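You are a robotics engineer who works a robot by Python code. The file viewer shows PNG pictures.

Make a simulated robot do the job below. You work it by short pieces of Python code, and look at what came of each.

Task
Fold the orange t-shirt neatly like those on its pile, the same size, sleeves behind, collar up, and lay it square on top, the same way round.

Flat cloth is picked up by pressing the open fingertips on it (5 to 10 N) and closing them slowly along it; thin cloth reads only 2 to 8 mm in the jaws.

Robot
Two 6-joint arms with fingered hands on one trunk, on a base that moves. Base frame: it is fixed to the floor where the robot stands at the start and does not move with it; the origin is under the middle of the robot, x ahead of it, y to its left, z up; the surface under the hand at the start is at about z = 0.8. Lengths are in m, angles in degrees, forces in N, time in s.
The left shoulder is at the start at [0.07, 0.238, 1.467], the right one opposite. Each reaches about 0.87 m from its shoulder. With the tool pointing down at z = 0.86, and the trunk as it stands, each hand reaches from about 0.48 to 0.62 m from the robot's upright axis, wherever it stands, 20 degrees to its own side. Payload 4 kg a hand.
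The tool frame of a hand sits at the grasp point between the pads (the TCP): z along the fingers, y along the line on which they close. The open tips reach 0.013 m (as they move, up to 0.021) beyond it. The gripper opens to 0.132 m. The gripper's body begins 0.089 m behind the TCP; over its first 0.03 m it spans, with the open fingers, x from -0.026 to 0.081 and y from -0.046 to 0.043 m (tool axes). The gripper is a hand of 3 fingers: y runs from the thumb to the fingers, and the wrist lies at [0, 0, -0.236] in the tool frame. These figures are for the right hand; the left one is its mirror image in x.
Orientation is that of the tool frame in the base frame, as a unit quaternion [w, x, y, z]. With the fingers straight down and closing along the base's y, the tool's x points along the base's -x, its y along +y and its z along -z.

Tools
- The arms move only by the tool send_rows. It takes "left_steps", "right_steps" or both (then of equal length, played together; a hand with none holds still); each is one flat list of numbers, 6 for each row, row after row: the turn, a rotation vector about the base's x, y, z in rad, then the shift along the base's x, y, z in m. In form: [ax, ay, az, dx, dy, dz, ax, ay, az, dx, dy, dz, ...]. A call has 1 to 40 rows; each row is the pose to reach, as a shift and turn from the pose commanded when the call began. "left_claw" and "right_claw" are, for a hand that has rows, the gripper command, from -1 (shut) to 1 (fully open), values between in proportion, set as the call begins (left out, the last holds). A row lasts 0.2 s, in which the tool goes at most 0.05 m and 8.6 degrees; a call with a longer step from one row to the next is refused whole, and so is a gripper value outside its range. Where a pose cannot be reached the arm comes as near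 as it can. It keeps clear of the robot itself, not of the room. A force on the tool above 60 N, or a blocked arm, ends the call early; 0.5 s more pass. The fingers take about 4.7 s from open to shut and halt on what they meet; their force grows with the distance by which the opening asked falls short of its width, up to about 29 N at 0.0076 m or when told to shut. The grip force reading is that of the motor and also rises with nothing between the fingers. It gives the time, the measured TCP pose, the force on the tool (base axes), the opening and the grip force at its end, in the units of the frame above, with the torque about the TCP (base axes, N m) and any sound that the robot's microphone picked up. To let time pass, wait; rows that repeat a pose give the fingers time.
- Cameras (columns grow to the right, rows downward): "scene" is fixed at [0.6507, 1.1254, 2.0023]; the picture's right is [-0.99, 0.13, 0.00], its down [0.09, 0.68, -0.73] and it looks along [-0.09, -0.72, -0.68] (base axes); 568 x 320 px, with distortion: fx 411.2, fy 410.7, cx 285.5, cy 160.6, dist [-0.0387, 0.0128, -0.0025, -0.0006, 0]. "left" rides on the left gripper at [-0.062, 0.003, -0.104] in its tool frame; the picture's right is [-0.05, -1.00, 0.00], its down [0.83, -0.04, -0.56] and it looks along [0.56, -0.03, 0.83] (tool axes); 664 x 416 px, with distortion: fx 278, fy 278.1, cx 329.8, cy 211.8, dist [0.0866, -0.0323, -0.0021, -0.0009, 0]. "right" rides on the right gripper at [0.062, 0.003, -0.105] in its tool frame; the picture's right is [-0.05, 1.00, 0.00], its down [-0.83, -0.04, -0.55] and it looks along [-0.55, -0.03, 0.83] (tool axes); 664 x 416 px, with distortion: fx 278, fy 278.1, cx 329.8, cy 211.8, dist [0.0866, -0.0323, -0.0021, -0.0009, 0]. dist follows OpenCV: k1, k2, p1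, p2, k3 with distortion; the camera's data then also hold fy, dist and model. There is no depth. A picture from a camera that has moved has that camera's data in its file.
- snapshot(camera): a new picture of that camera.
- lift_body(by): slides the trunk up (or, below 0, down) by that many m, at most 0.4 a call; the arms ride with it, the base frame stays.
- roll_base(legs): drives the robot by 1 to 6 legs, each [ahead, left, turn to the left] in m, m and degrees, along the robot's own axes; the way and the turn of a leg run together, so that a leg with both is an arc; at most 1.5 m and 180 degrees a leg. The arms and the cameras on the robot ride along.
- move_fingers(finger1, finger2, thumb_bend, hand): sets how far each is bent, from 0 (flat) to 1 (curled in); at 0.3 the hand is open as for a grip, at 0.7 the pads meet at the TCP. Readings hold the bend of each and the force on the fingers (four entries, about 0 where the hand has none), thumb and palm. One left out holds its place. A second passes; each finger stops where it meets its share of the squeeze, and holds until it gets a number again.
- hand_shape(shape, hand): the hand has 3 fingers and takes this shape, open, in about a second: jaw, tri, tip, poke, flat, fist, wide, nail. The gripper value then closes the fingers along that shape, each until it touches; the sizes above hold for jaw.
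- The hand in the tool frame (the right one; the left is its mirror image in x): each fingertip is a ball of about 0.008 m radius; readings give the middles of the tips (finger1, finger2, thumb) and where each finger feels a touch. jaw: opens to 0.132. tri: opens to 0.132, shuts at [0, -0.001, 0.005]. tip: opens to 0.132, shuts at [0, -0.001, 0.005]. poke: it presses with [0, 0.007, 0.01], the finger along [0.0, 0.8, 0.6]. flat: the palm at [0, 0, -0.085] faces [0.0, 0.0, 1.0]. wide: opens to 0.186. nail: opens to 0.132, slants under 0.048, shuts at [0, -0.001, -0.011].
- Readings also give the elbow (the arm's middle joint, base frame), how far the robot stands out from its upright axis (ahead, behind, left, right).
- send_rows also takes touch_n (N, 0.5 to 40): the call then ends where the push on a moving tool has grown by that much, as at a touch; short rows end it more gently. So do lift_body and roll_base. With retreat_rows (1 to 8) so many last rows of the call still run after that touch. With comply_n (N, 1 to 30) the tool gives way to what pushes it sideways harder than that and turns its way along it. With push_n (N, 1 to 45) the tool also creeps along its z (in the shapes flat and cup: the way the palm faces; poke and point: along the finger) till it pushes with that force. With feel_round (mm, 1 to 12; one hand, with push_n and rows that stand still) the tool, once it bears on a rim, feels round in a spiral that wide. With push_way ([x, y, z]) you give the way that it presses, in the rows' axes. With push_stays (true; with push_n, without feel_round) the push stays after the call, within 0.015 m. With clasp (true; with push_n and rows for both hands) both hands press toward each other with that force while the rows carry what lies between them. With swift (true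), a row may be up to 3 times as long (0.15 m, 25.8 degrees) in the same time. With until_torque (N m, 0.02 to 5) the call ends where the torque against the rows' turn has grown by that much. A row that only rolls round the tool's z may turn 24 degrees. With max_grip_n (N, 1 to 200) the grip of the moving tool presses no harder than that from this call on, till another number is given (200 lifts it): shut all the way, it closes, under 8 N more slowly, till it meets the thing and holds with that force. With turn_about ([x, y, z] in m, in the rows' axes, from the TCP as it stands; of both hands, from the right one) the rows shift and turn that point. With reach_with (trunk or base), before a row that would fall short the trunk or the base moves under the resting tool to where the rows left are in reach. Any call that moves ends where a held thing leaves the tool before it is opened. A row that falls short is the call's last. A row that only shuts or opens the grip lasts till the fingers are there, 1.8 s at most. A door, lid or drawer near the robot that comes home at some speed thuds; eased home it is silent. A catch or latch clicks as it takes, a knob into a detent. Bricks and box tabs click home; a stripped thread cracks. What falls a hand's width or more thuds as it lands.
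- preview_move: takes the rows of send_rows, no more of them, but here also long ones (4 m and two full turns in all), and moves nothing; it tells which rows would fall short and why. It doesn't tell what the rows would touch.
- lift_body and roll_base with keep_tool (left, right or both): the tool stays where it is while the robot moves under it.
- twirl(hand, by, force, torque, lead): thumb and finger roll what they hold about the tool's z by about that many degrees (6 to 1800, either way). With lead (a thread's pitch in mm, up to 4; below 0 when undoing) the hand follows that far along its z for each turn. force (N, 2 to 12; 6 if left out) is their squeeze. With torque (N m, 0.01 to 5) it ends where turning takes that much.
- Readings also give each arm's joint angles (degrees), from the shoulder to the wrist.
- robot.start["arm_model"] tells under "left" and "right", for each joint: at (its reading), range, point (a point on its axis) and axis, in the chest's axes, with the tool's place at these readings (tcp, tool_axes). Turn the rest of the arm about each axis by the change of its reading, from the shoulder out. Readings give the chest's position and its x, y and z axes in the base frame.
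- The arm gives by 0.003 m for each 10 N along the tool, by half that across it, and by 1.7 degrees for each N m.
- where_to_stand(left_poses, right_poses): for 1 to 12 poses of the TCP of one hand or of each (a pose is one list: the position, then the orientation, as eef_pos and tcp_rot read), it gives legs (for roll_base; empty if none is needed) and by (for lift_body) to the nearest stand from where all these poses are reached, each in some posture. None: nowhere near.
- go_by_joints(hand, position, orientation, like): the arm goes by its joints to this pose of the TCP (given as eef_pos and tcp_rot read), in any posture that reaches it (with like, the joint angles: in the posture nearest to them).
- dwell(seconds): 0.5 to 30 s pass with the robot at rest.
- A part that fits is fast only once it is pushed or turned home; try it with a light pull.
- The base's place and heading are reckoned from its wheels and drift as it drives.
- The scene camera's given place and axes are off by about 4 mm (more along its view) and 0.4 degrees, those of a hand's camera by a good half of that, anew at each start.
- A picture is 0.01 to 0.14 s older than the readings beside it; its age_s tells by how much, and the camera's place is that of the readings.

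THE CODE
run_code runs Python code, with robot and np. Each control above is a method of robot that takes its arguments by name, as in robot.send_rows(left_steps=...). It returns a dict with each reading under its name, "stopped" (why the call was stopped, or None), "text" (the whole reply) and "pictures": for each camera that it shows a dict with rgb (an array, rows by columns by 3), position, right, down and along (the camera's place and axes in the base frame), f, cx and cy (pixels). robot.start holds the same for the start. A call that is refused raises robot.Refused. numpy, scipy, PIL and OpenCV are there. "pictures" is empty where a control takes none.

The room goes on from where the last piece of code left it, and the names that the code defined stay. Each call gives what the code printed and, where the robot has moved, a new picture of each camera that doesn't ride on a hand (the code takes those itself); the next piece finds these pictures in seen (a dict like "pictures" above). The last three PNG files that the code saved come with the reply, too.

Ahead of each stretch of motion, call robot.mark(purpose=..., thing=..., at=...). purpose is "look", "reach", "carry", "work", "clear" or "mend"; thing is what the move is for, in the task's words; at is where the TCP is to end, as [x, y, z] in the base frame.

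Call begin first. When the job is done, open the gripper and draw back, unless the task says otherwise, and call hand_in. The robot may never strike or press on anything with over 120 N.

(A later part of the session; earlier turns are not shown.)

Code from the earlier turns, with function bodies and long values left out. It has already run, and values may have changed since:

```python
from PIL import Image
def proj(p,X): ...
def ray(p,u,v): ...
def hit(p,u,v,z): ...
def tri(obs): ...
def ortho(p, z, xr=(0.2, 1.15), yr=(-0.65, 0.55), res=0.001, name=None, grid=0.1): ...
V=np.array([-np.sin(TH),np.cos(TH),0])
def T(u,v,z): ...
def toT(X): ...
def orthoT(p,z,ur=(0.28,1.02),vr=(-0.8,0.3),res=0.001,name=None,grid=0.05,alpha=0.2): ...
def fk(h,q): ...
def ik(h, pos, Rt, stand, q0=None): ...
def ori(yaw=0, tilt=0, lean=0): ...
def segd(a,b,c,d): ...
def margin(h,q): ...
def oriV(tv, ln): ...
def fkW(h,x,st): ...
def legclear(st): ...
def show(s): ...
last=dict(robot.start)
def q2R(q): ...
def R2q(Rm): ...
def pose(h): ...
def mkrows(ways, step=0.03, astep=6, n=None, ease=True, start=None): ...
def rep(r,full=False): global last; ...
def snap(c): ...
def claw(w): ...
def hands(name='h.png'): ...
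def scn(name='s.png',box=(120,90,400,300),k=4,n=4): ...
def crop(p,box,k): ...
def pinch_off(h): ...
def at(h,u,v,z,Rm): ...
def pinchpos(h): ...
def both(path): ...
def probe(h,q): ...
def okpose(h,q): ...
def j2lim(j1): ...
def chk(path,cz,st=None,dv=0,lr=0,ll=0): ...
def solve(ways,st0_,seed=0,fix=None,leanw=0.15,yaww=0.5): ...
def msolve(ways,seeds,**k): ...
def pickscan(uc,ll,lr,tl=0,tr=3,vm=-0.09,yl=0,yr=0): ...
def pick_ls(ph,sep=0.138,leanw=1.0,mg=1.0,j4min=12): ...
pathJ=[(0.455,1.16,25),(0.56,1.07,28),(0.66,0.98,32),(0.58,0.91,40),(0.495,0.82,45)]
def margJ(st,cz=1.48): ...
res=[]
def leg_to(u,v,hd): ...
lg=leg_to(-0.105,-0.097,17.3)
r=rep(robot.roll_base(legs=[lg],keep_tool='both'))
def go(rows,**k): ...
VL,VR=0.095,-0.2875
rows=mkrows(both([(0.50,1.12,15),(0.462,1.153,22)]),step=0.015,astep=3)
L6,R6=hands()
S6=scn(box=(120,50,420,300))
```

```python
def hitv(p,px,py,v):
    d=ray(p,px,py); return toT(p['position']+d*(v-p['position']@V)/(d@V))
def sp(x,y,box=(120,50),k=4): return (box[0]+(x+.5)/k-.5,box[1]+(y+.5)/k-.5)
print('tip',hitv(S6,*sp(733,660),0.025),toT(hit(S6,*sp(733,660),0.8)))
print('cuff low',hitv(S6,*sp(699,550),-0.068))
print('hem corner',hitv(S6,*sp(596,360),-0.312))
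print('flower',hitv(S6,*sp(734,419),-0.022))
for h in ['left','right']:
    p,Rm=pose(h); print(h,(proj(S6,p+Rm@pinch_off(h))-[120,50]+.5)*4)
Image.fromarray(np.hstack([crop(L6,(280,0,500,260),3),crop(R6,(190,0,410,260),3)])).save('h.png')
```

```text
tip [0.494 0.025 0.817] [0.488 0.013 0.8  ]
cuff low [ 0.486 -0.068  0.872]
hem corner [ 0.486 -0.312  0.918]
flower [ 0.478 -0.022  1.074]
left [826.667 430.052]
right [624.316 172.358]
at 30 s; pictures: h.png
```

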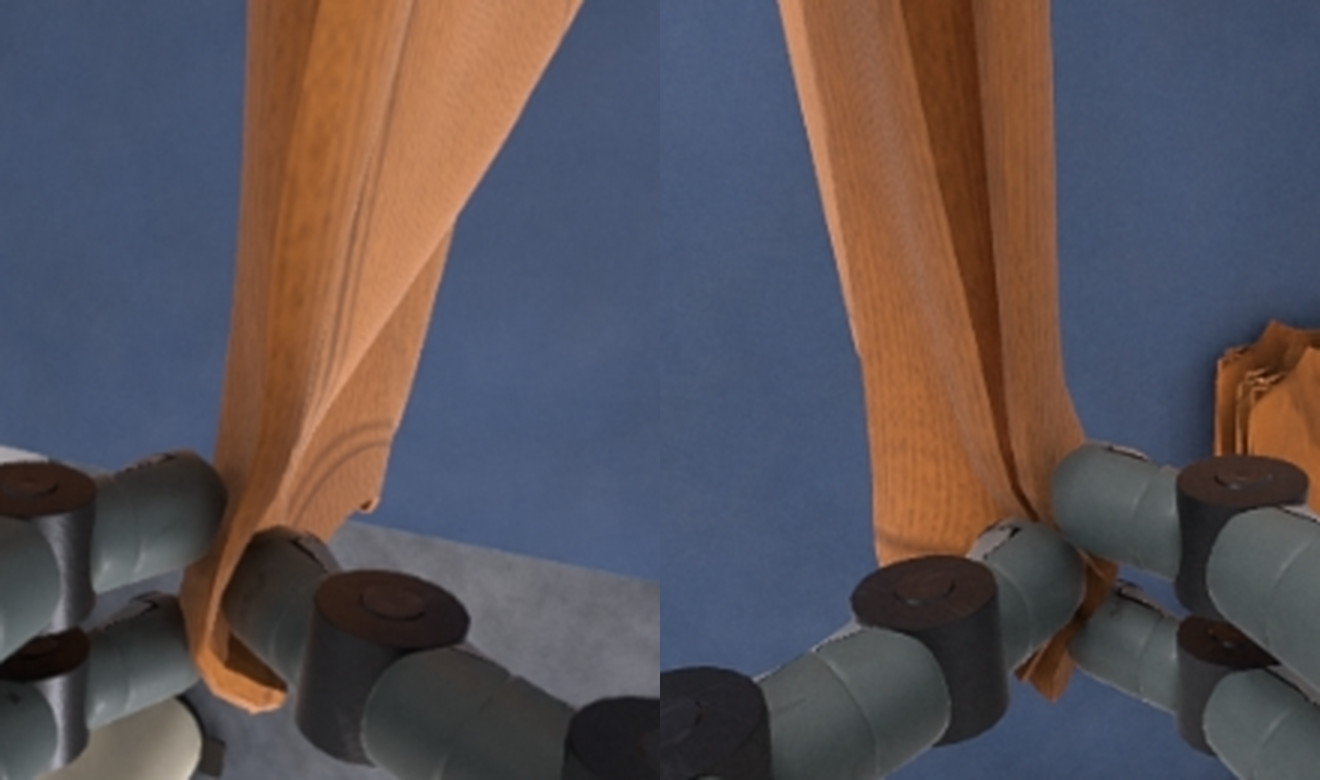

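```python
robot.mark(purpose='work',thing='orange t-shirt: lay the far sleeve and side on the table',at=T(0.68,0.095,0.98).tolist())
rows=mkrows(both([(0.495,1.128,24),(0.585,1.05,30),(0.675,0.972,38)]),step=0.016,astep=3)
go(rows)
L7,R7=hands(); S7=scn(box=(120,50,420,300))
orthoT(S7,0.8,ur=(0.35,0.85),vr=(-0.45,0.25),res=0.0007,name='o1.png');
```

```text
NOT SENT: left hand would fall short: row 20, 21, 22 (row 20: the arm is stretched; short by 0.004 m and 0.0 degrees; the last pose is in reach with the trunk moved by -0.05 m; with reach_with the robot looks for a place from which the rows are in reach)
right hand would fall short: row 21, 22 (row 21: the arm is stretched; short by 0.007 m and 0.0 degrees; the last pose is in reach with the trunk moved by -0.15 m; with reach_with the robot looks for a place from which the rows are in reach)
left fingertips at the last pose, as now bent (base frame): [[0.626, 0.283, 0.976], [0.62, 0.306, 0.976], [0.61, 0.29, 0.967]]
right fingertips at the last pose, as now bent (base frame): [[0.731, -0.06, 0.975], [0.739, -0.083, 0.976], [0.725, -0.075, 0.97]]
at 30 s; pictures: scene, h.png, s.png, o1.png
```

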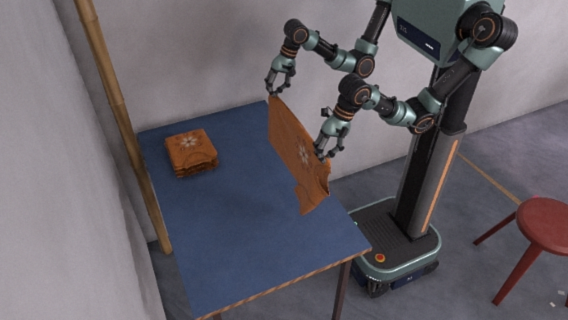

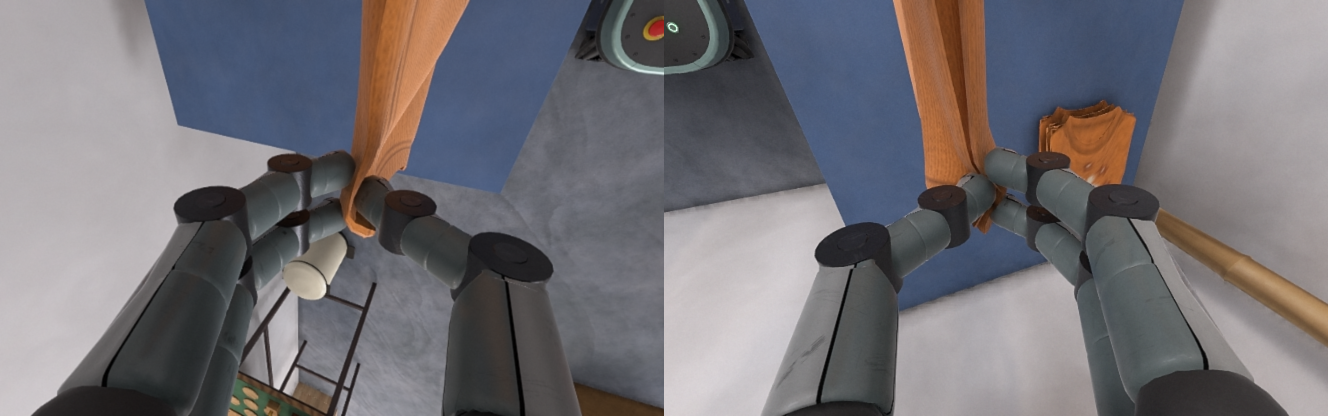

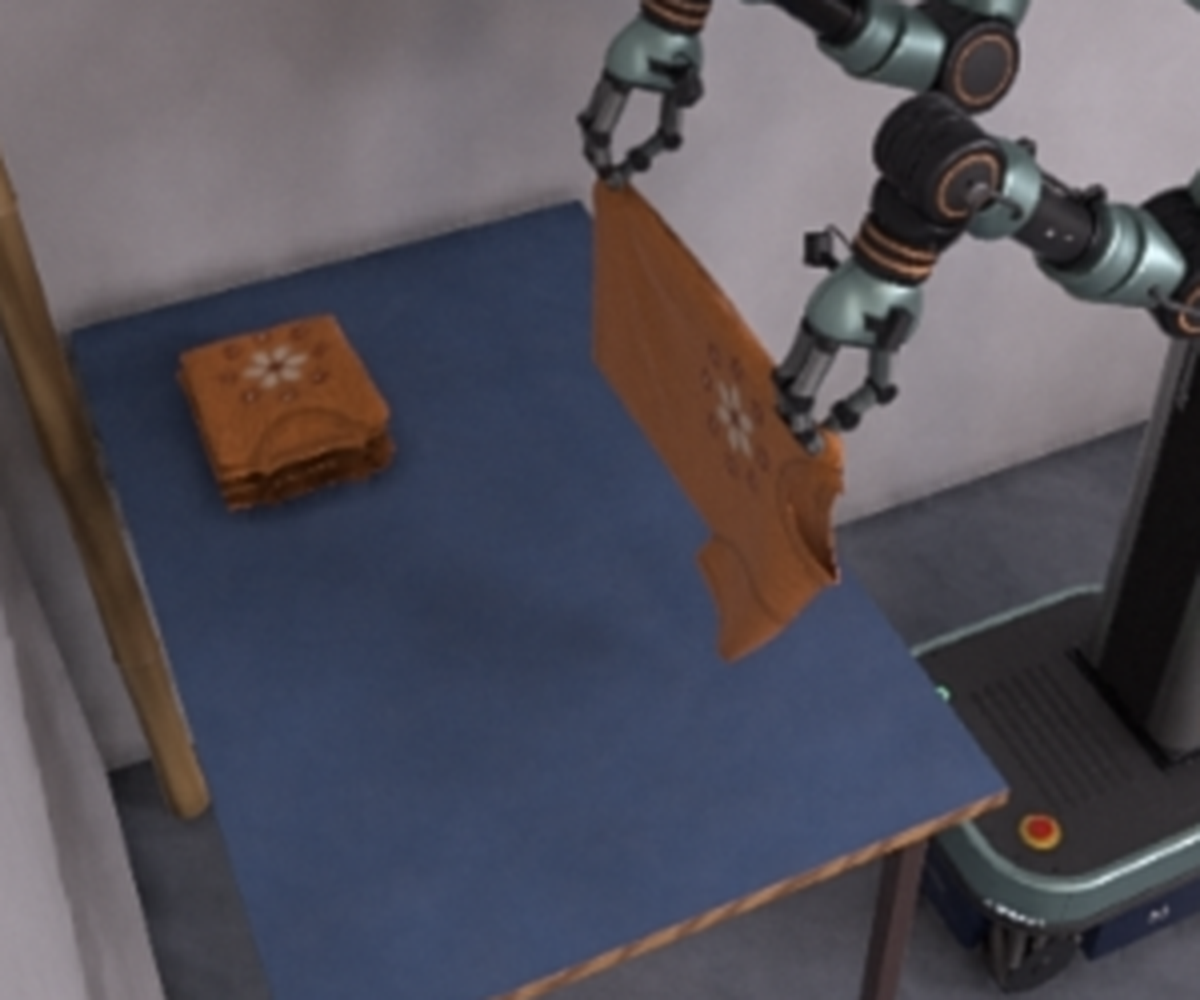

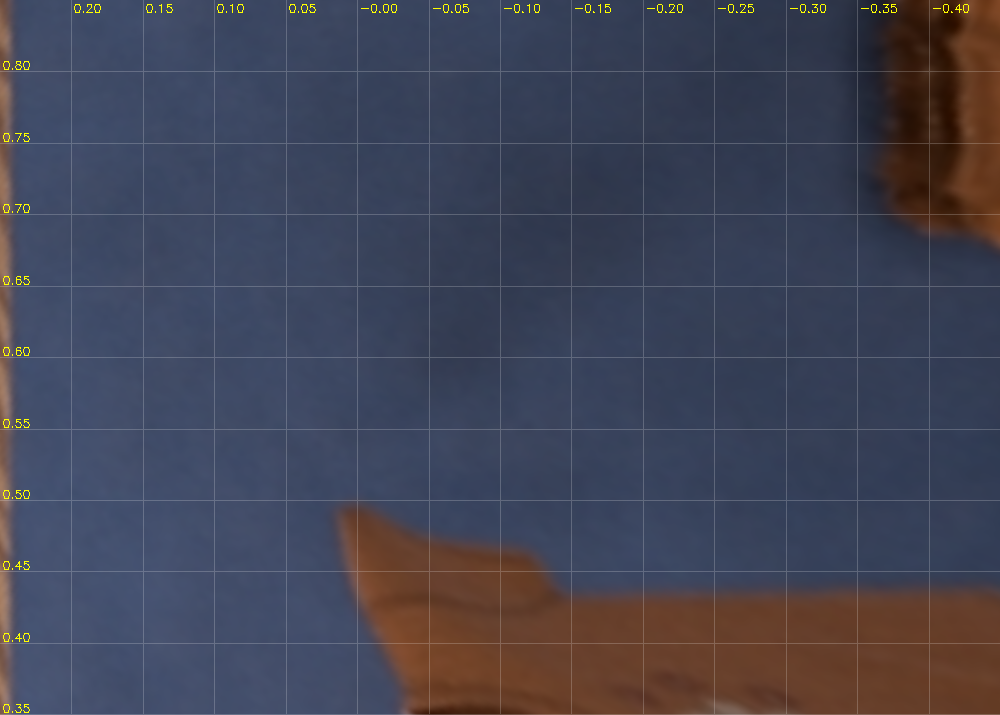

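```python
for ue,te in [(0.675,48),(0.670,47),(0.665,46),(0.66,45)]:
    rows=mkrows(both([(0.478,1.141,23),(0.528,1.113,27),(0.60,1.043,36),(ue,0.975,te)]),step=0.016,astep=3)
    pv=robot.preview_move(**rows)['text']; print(ue,te,pv[:120])
    if 'every row' in pv: break
go(rows)
L7,R7=hands(); S7=scn(box=(120,50,420,300))
orthoT(S7,0.8,ur=(0.35,0.85),vr=(-0.45,0.25),res=0.0007,name='o1.png');
```

```text
0.675 48 every row is in reach
left fingertips at the last pose, as now bent (base frame): [[0.625, 0.282, 0.98], [0.619, 0.305, 
t 35.0 stopped None chest [-0.0701, -0.1234, 1.4804]
  left [0.683 0.095 0.985] z-> [ 0.74  0.   -0.67] F [-0.4  1.8 -2.2] w 0.0062 gf 28.8 ff [0.0, 0.0, 0.0, 0.0, 0.1, 0.0] q [54.0, -4.1, 0.0, 8.5, -16.9, -14.8, 16.7]
  right [ 0.676 -0.287  0.979] z-> [ 0.74 -0.   -0.67] F [-2.2  0.5  1.1] w 0.0 gf 28.7 ff [0.0, 0.0, 0.1, 0.0, 0.0, 0.1] q [47.4, -4.4, 0.0, 20.4, -13.5, -20.1, 12.6]
  pinch [0.677 0.095 0.974] [ 0.677 -0.287  0.974]
at 36 s; pictures: scene, h.png, s.png, o1.png
```

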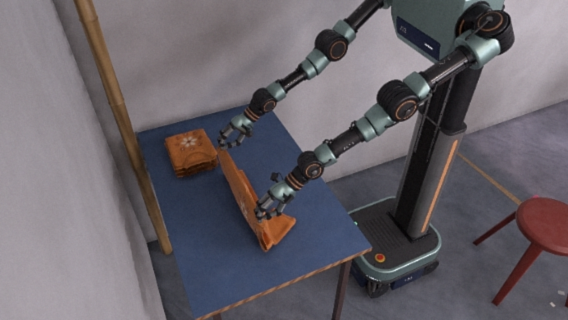

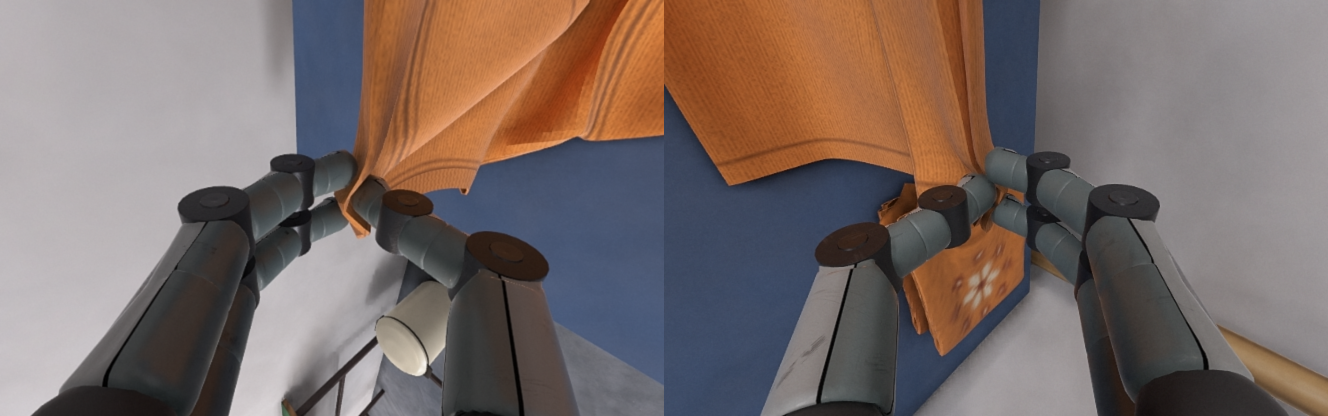

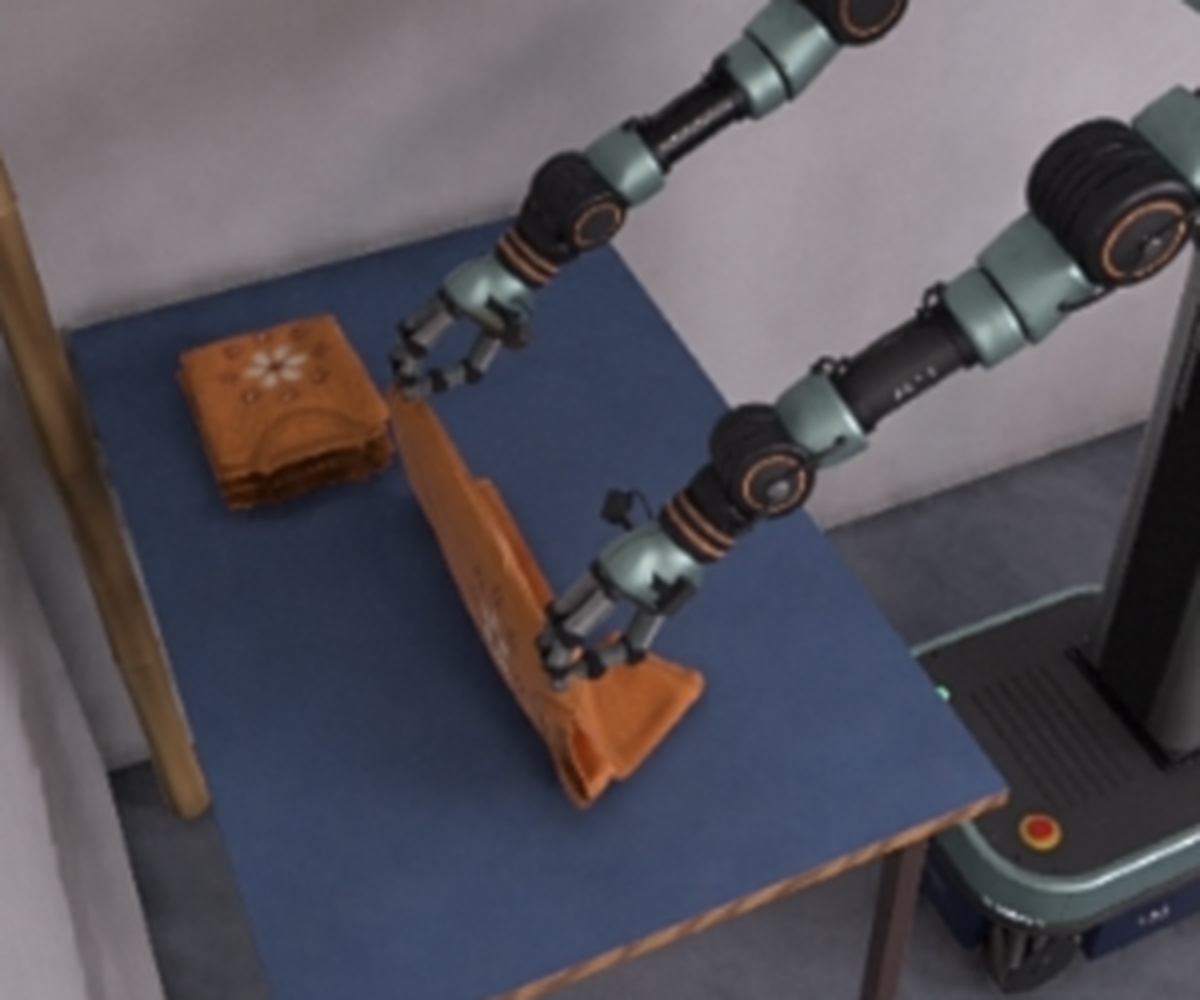

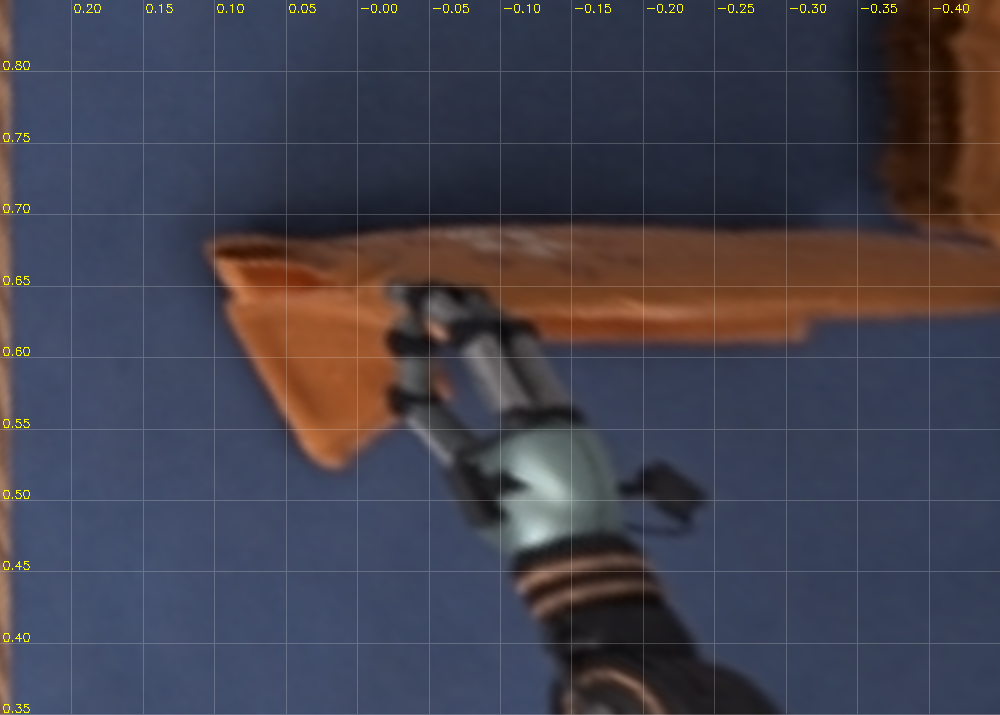

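```python
a=orthoT(L7,0.801,ur=(0.45,0.80),vr=(-0.05,0.20),res=0.0004); b=orthoT(R7,0.801,ur=(0.45,0.80),vr=(-0.45,-0.18),res=0.0004)
Image.fromarray(np.hstack([a,b])).save('o1.png')
Image.fromarray(crop(L7,(300,0,664,260),4)).save('h.png')
Image.fromarray(crop(S7,(240,190,310,260),12)).save('s.png')
print(last['left_fingertips'],last['right_fingertips'])
```

```text
[[-0.0121, -0.0041, 0.0021], [0.0122, -0.0036, 0.0042], [-0.0002, -0.0196, 0.003]] [[0.0121, 0.003, 0.0055], [-0.0117, 0.0035, 0.0055], [-0.0002, -0.009, 0.0029]]
at 36 s; pictures: o1.png, h.png, s.png
```

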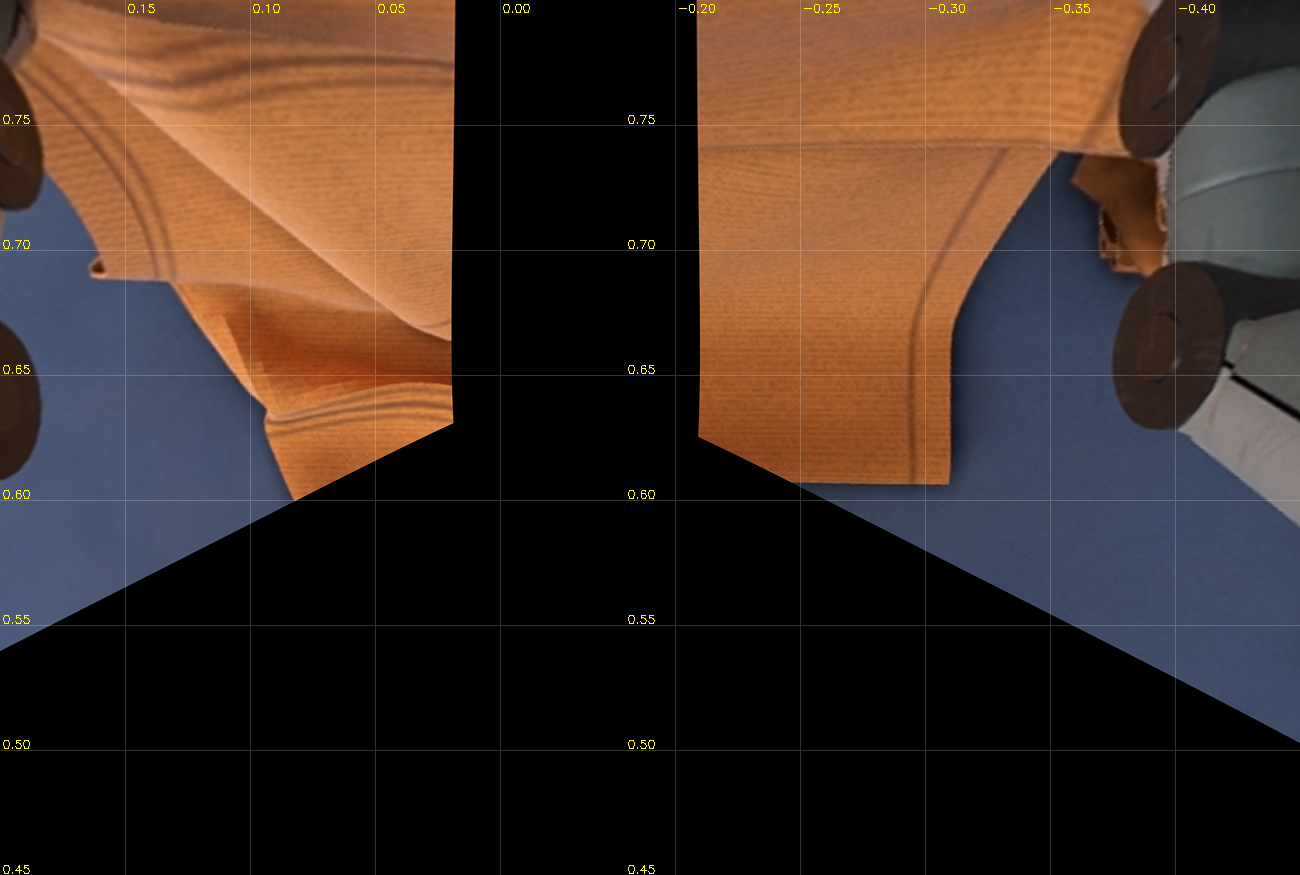

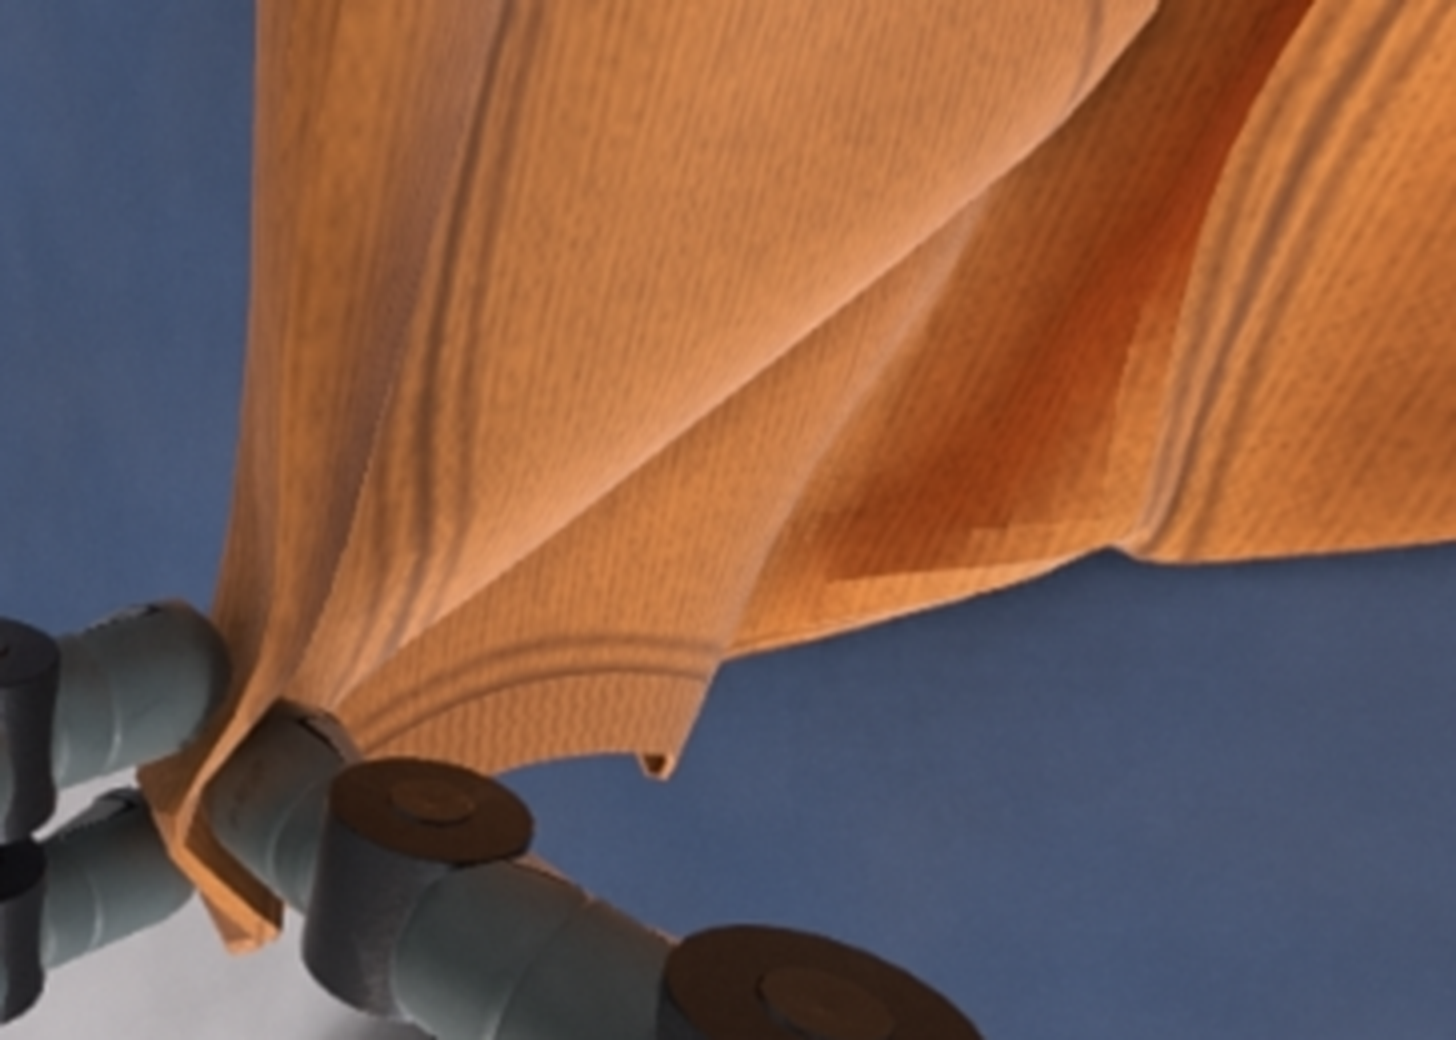

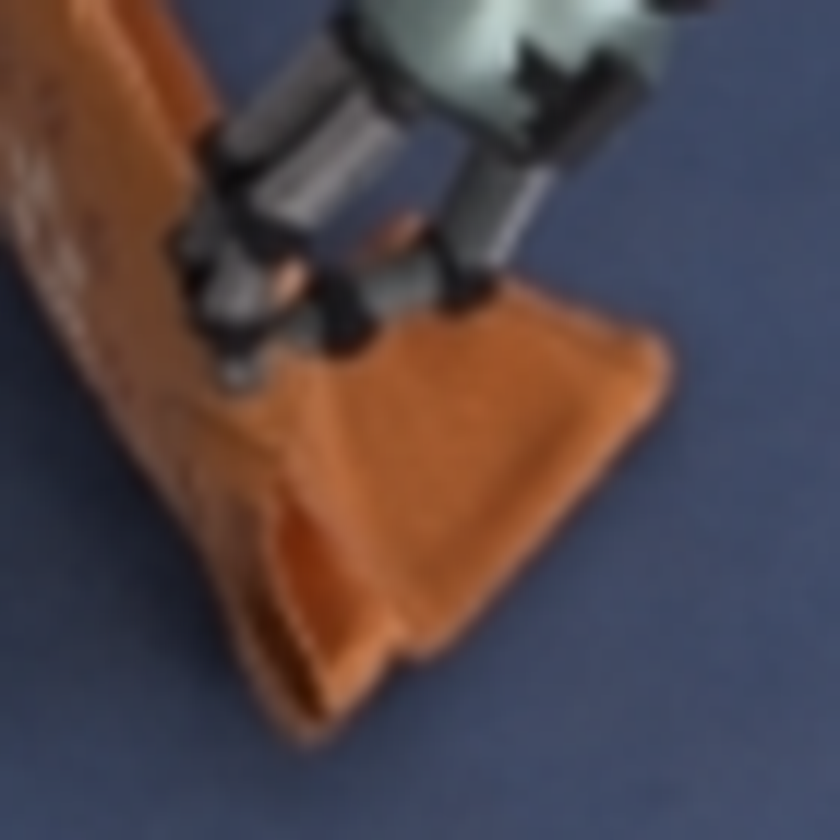

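```python
robot.mark(purpose='work',thing='orange t-shirt: lay the chest over both sleeves',at=T(0.523,0.095,0.825).tolist())
rows=mkrows(both([(0.63,0.938,44),(0.576,0.885,40),(0.540,0.854,38),(0.526,0.830,38)]),step=0.013,astep=3)
go(rows)
L8,R8=hands(); S8=scn(box=(160,110,380,290),k=5)
orthoT(S8,0.808,ur=(0.40,0.80),vr=(-0.42,0.22),res=0.0006,name='o1.png');
```

```text
t 40.4 stopped None chest [-0.0712, -0.1237, 1.4805]
  left [0.531 0.095 0.84 ] z-> [ 0.61 -0.   -0.79] F [-0.2  2.  -1.9] w 0.0061 gf 28.7 ff [0.0, 0.0, 0.0, 0.1, 0.1, 0.0] q [23.7, -4.4, 0.0, 38.7, -9.8, -24.6, 7.7]
  right [ 0.524 -0.288  0.836] z-> [ 0.62  0.01 -0.78] F [-2.3  0.2  0.9] w 0.0 gf 29.3 ff [0.1, 0.0, 0.0, 0.1, 0.0, 0.0] q [22.4, -4.5, 0.0, 39.7, -9.5, -23.7, 7.3]
  pinch [0.524 0.095 0.832] [ 0.524 -0.288  0.831]
at 40 s; pictures: scene, h.png, s.png, o1.png
```

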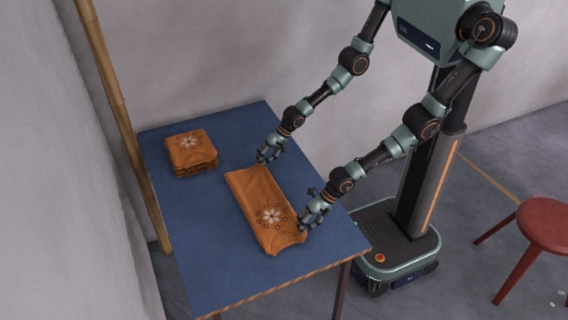

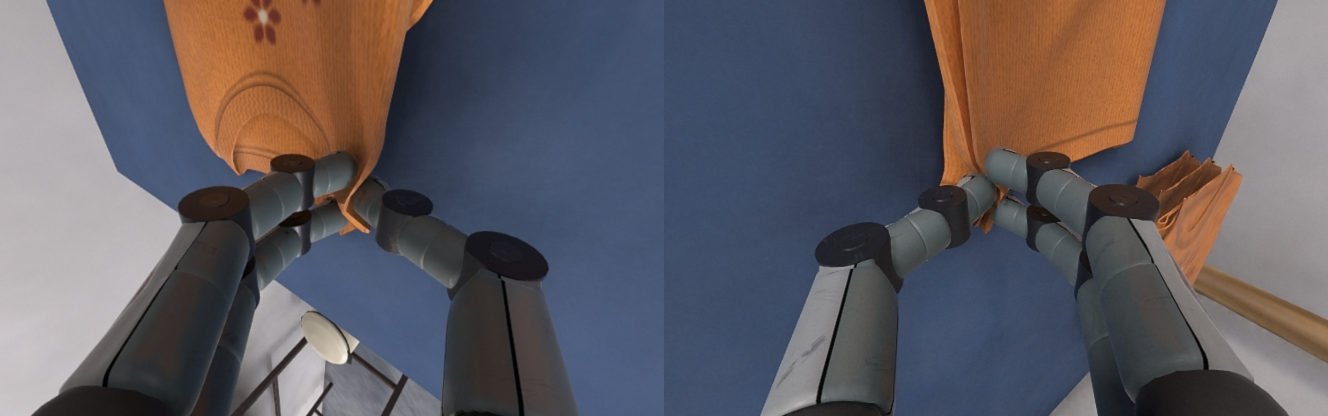

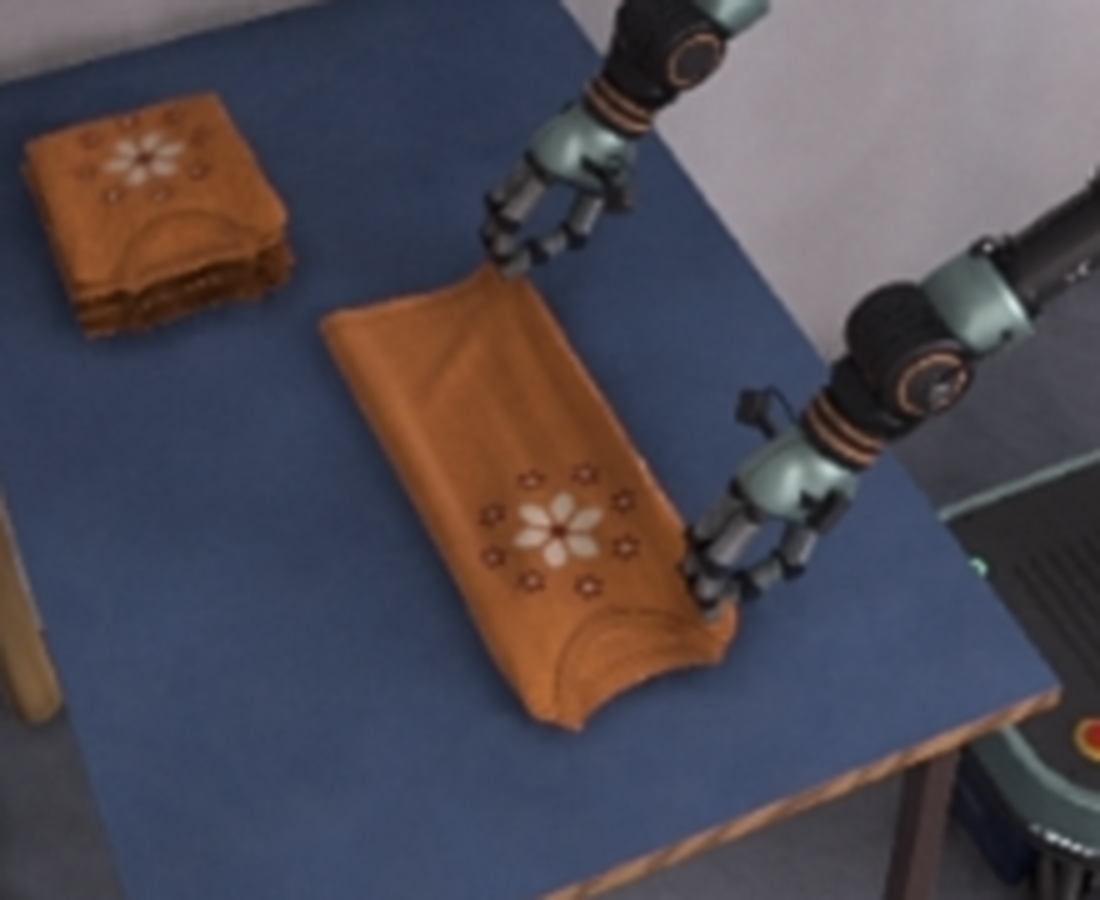

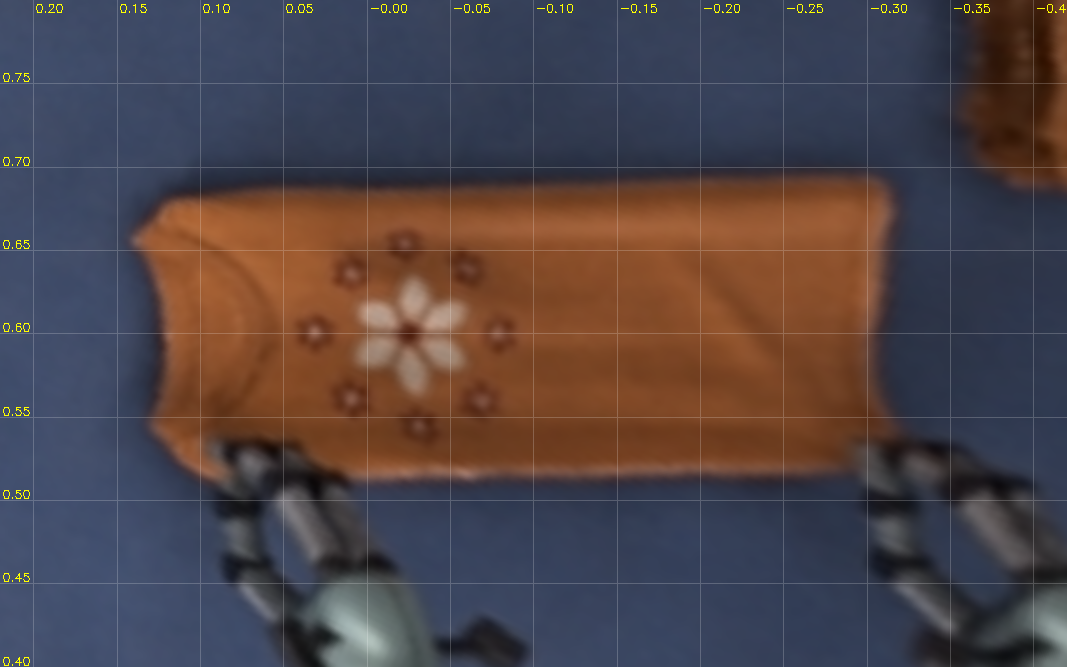

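```python
W={'left':[at('left',0.523,VL,0.821,ori(0,38))],'right':[at('right',0.520,VR,0.821,ori(0,38))]}
go(mkrows(W,n=3))
robot.mark(purpose='clear',thing='orange t-shirt',at=T(0.46,0.095,0.90).tolist())
yt=ori(0,38)[:,1]
W={h:[(pose(h)[0]+yt*d,ori(0,38))] for h,d in [('left',0.003),('right',0.009)]}
go(mkrows(W,n=4,ease=False),left_claw=claw(0.03),right_claw=claw(0.03))
print(last['left_fingertips'],last['right_fingertips'])
L9,R9=hands()
```

```text
t 41.5 stopped None chest [-0.0714, -0.1238, 1.4805]
  left [0.53  0.095 0.829] z-> [ 0.61 -0.   -0.79] F [-0.4  1.7 -1.9] w 0.0061 gf 28.9 ff [0.0, 0.0, 0.0, 0.0, 0.0, 0.0] q [26.4, -4.2, 0.0, 31.9, -11.3, -20.6, 9.7]
  right [ 0.52  -0.288  0.828] z-> [ 0.61 -0.   -0.79] F [-2.3  0.4  1.9] w 0.0 gf 29.4 ff [0.1, 0.0, 0.1, 0.1, 0.0, 0.1] q [23.2, -4.6, 0.0, 36.8, -11.5, -22.5, 9.7]
  pinch [0.523 0.095 0.821] [ 0.521 -0.288  0.823]
t 43.0 stopped None chest [-0.0713, -0.1237, 1.4805]
  left [0.533 0.096 0.831] z-> [ 0.61  0.   -0.79] F [-0.4  2.6 -2. ] w 0.0294 gf 0.1 ff [0.0, 0.0, 0.0, 0.0, 0.0, 0.0] q [27.1, -4.3, 0.0, 31.1, -12.4, -20.7, 11.1]
  right [ 0.527 -0.288  0.833] z-> [ 0.62 -0.   -0.79] F [-2.4 -0.7  0.9] w 0.031 gf 0.2 ff [0.0, 0.0, 0.0, 0.0, 0.0, 0.1] q [24.4, -4.6, 0.0, 35.8, -12.2, -22.3, 10.2]
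  pinch [0.535 0.096 0.827] [ 0.53  -0.288  0.829]
[[-0.0118, 0.0243, 0.0047], [0.0117, 0.0221, 0.0044], [0.0001, -0.0244, 0.0039]] [[0.012, 0.0235, 0.0053], [-0.0121, 0.0242, 0.0056], [0.0008, -0.0244, 0.0039]]
at 43 s; pictures: scene, h.png
```

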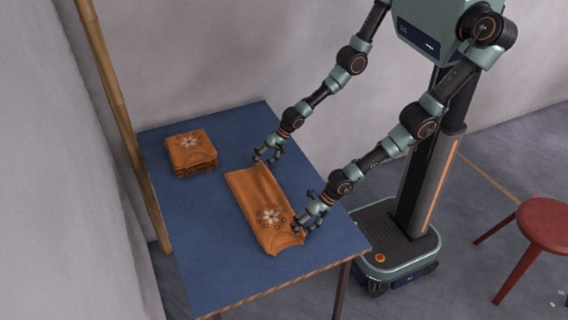

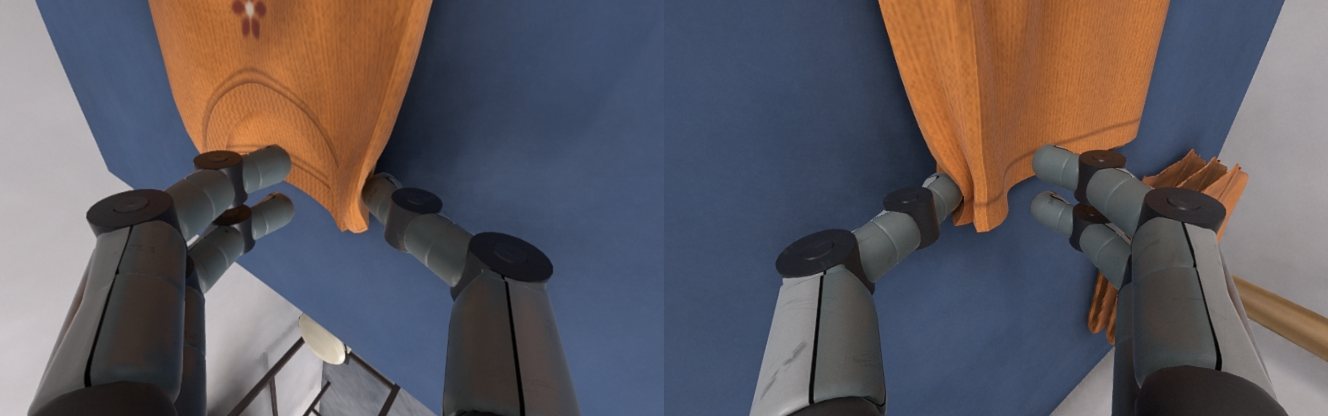

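```python
W={h:[(pose(h)[0]+T(-0.032,0,0.002),ori(0,38)),(pose(h)[0]+T(-0.055,0,0.02),ori(0,34)),(pose(h)[0]+T(-0.06,0,0.09),ori(0,18))] for h in ['left','right']}
go(mkrows(W,step=0.014,astep=4))
L10,R10=hands(); S10=scn(box=(160,110,380,290),k=5)
orthoT(S10,0.806,ur=(0.40,0.80),vr=(-0.42,0.22),res=0.0006,name='o1.png');
```

```text
t 46.5 stopped None chest [-0.0715, -0.1238, 1.4805]
  left [0.473 0.095 0.922] z-> [ 0.31 -0.01 -0.95] F [-0.8  2.5 -1.8] w 0.0294 gf 0.1 ff [0.1, 0.1, 0.0, 0.1, 0.1, 0.0] q [16.7, -5.7, 0.0, 72.1, -5.8, -70.5, 1.6]
  right [ 0.468 -0.288  0.923] z-> [ 0.3   0.   -0.95] F [-2.1 -0.5  1.1] w 0.031 gf 0.0 ff [0.0, 0.0, 0.1, 0.0, 0.0, 0.0] q [16.1, -6.0, 0.0, 73.2, -6.2, -71.5, 1.9]
  pinch [0.474 0.095 0.918] [ 0.469 -0.288  0.918]
at 47 s; pictures: scene, h.png, s.png, o1.png
```

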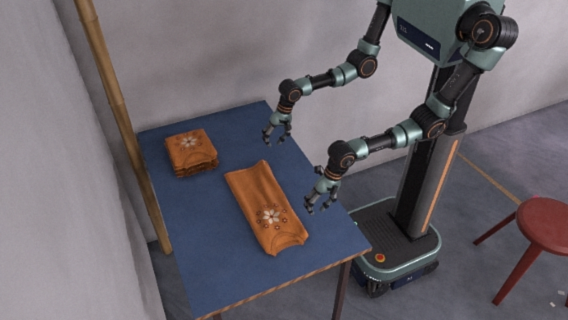

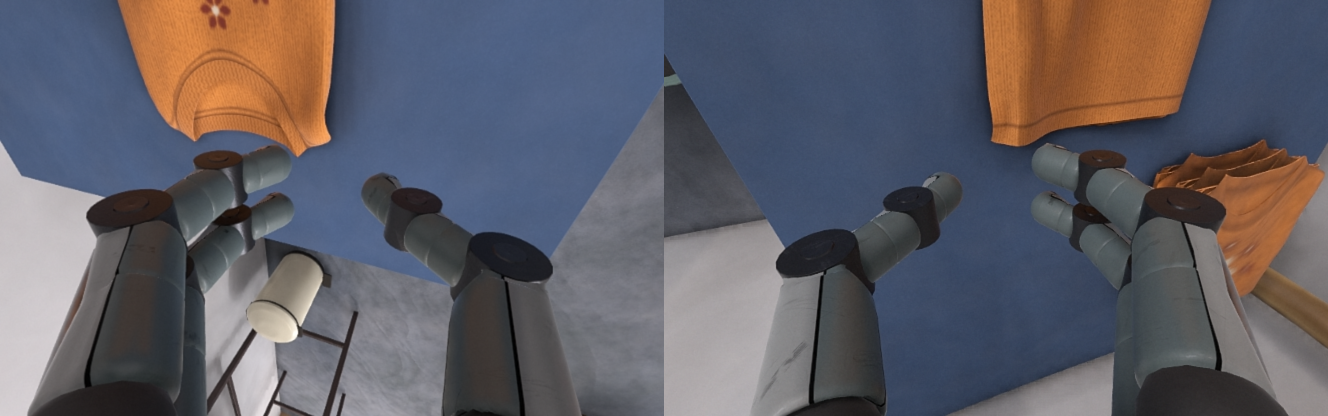

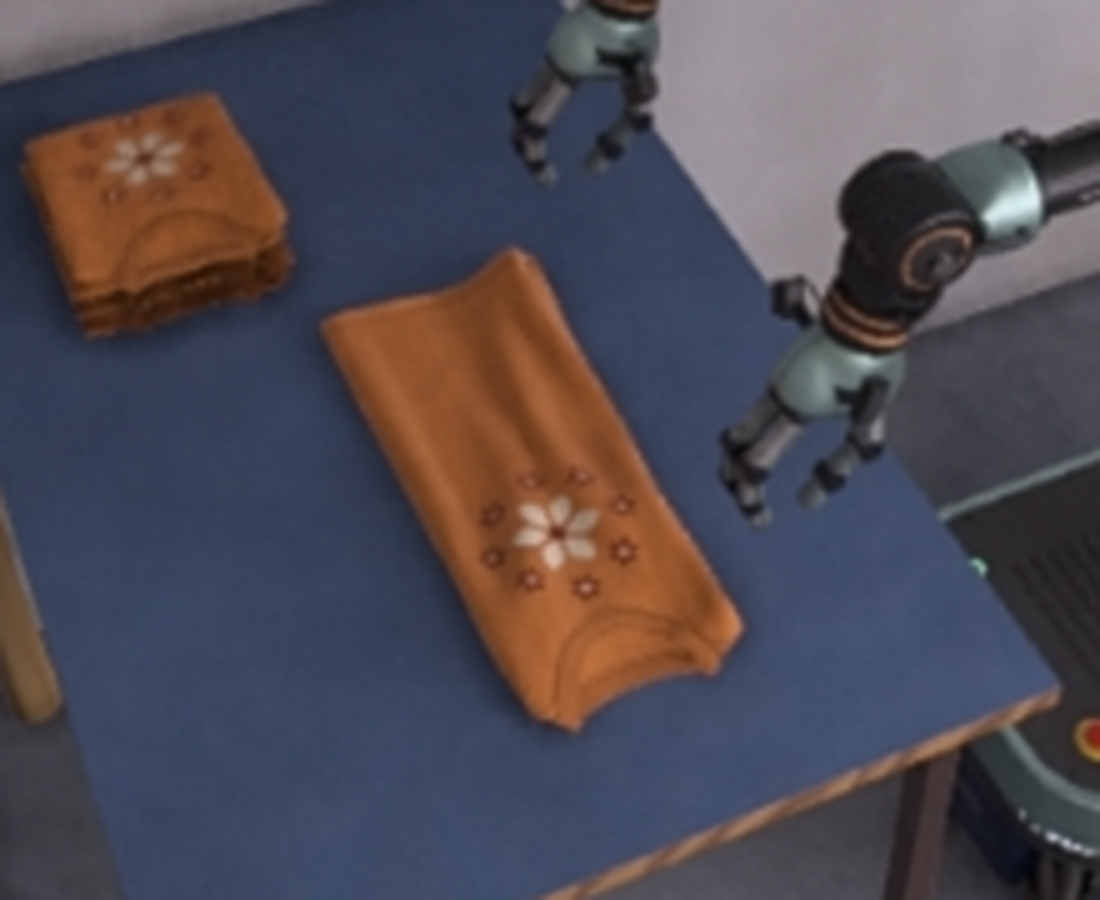

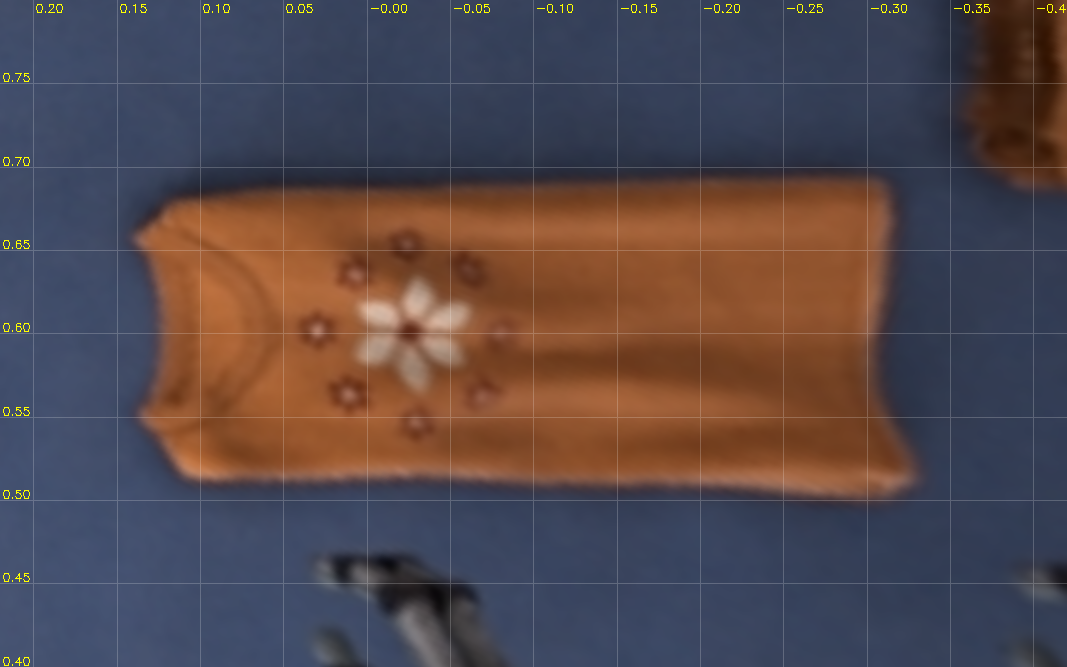

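```python
a=orthoT(L10,0.81,ur=(0.45,0.75),vr=(-0.02,0.20),res=0.0004); b=orthoT(R10,0.81,ur=(0.45,0.75),vr=(-0.42,-0.18),res=0.0004)
Image.fromarray(np.hstack([a,b])).save('o1.png')
Image.fromarray(np.hstack([crop(L10,(110,0,350,180),3),crop(R10,(300,0,560,180),3)])).save('h.png')
S10=scn(box=(215,150,320,265),k=9,n=8)
# scene camera offset against the hand cameras (flat shirt at the start)
Sc=lambda p: dict(p,position=p['position']+T(-0.005,0.001,0.004))
for n,s,hc in [('near hem top',sp(514,249,(160,110),5),(R10,1022-664,146)),('near collar tip',sp(716,675,(160,110),5),(L10,297,156)),('far collar tip',sp(578,730,(160,110),5),(L10,196,141)),('small flower',sp(586,587,(160,110),5),(L10,215,10)),('near shoulder',sp(743,627,(160,110),5),(L10,331,139))]:
    X,e=tri([(Sc(S10),*s),hc]); print(n,toT(X),e)
```

```text
near hem top [ 0.517 -0.301  0.835] [array([-0.2, -0.1]), array([-0.8, -0.8])]
near collar tip [0.542 0.134 0.802] [array([-0., -0.]), array([0.1, 0.1])]
far collar tip [0.649 0.137 0.804] [array([0.1, 0. ]), array([-0.3, -0.3])]
small flower [0.597 0.033 0.813] [array([0.1, 0. ]), array([-0.4, -0.5])]
near shoulder [0.509 0.111 0.81 ] [array([0.1, 0. ]), array([-0.4, -0.4])]
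at 47 s; pictures: o1.png, h.png, s.png
```

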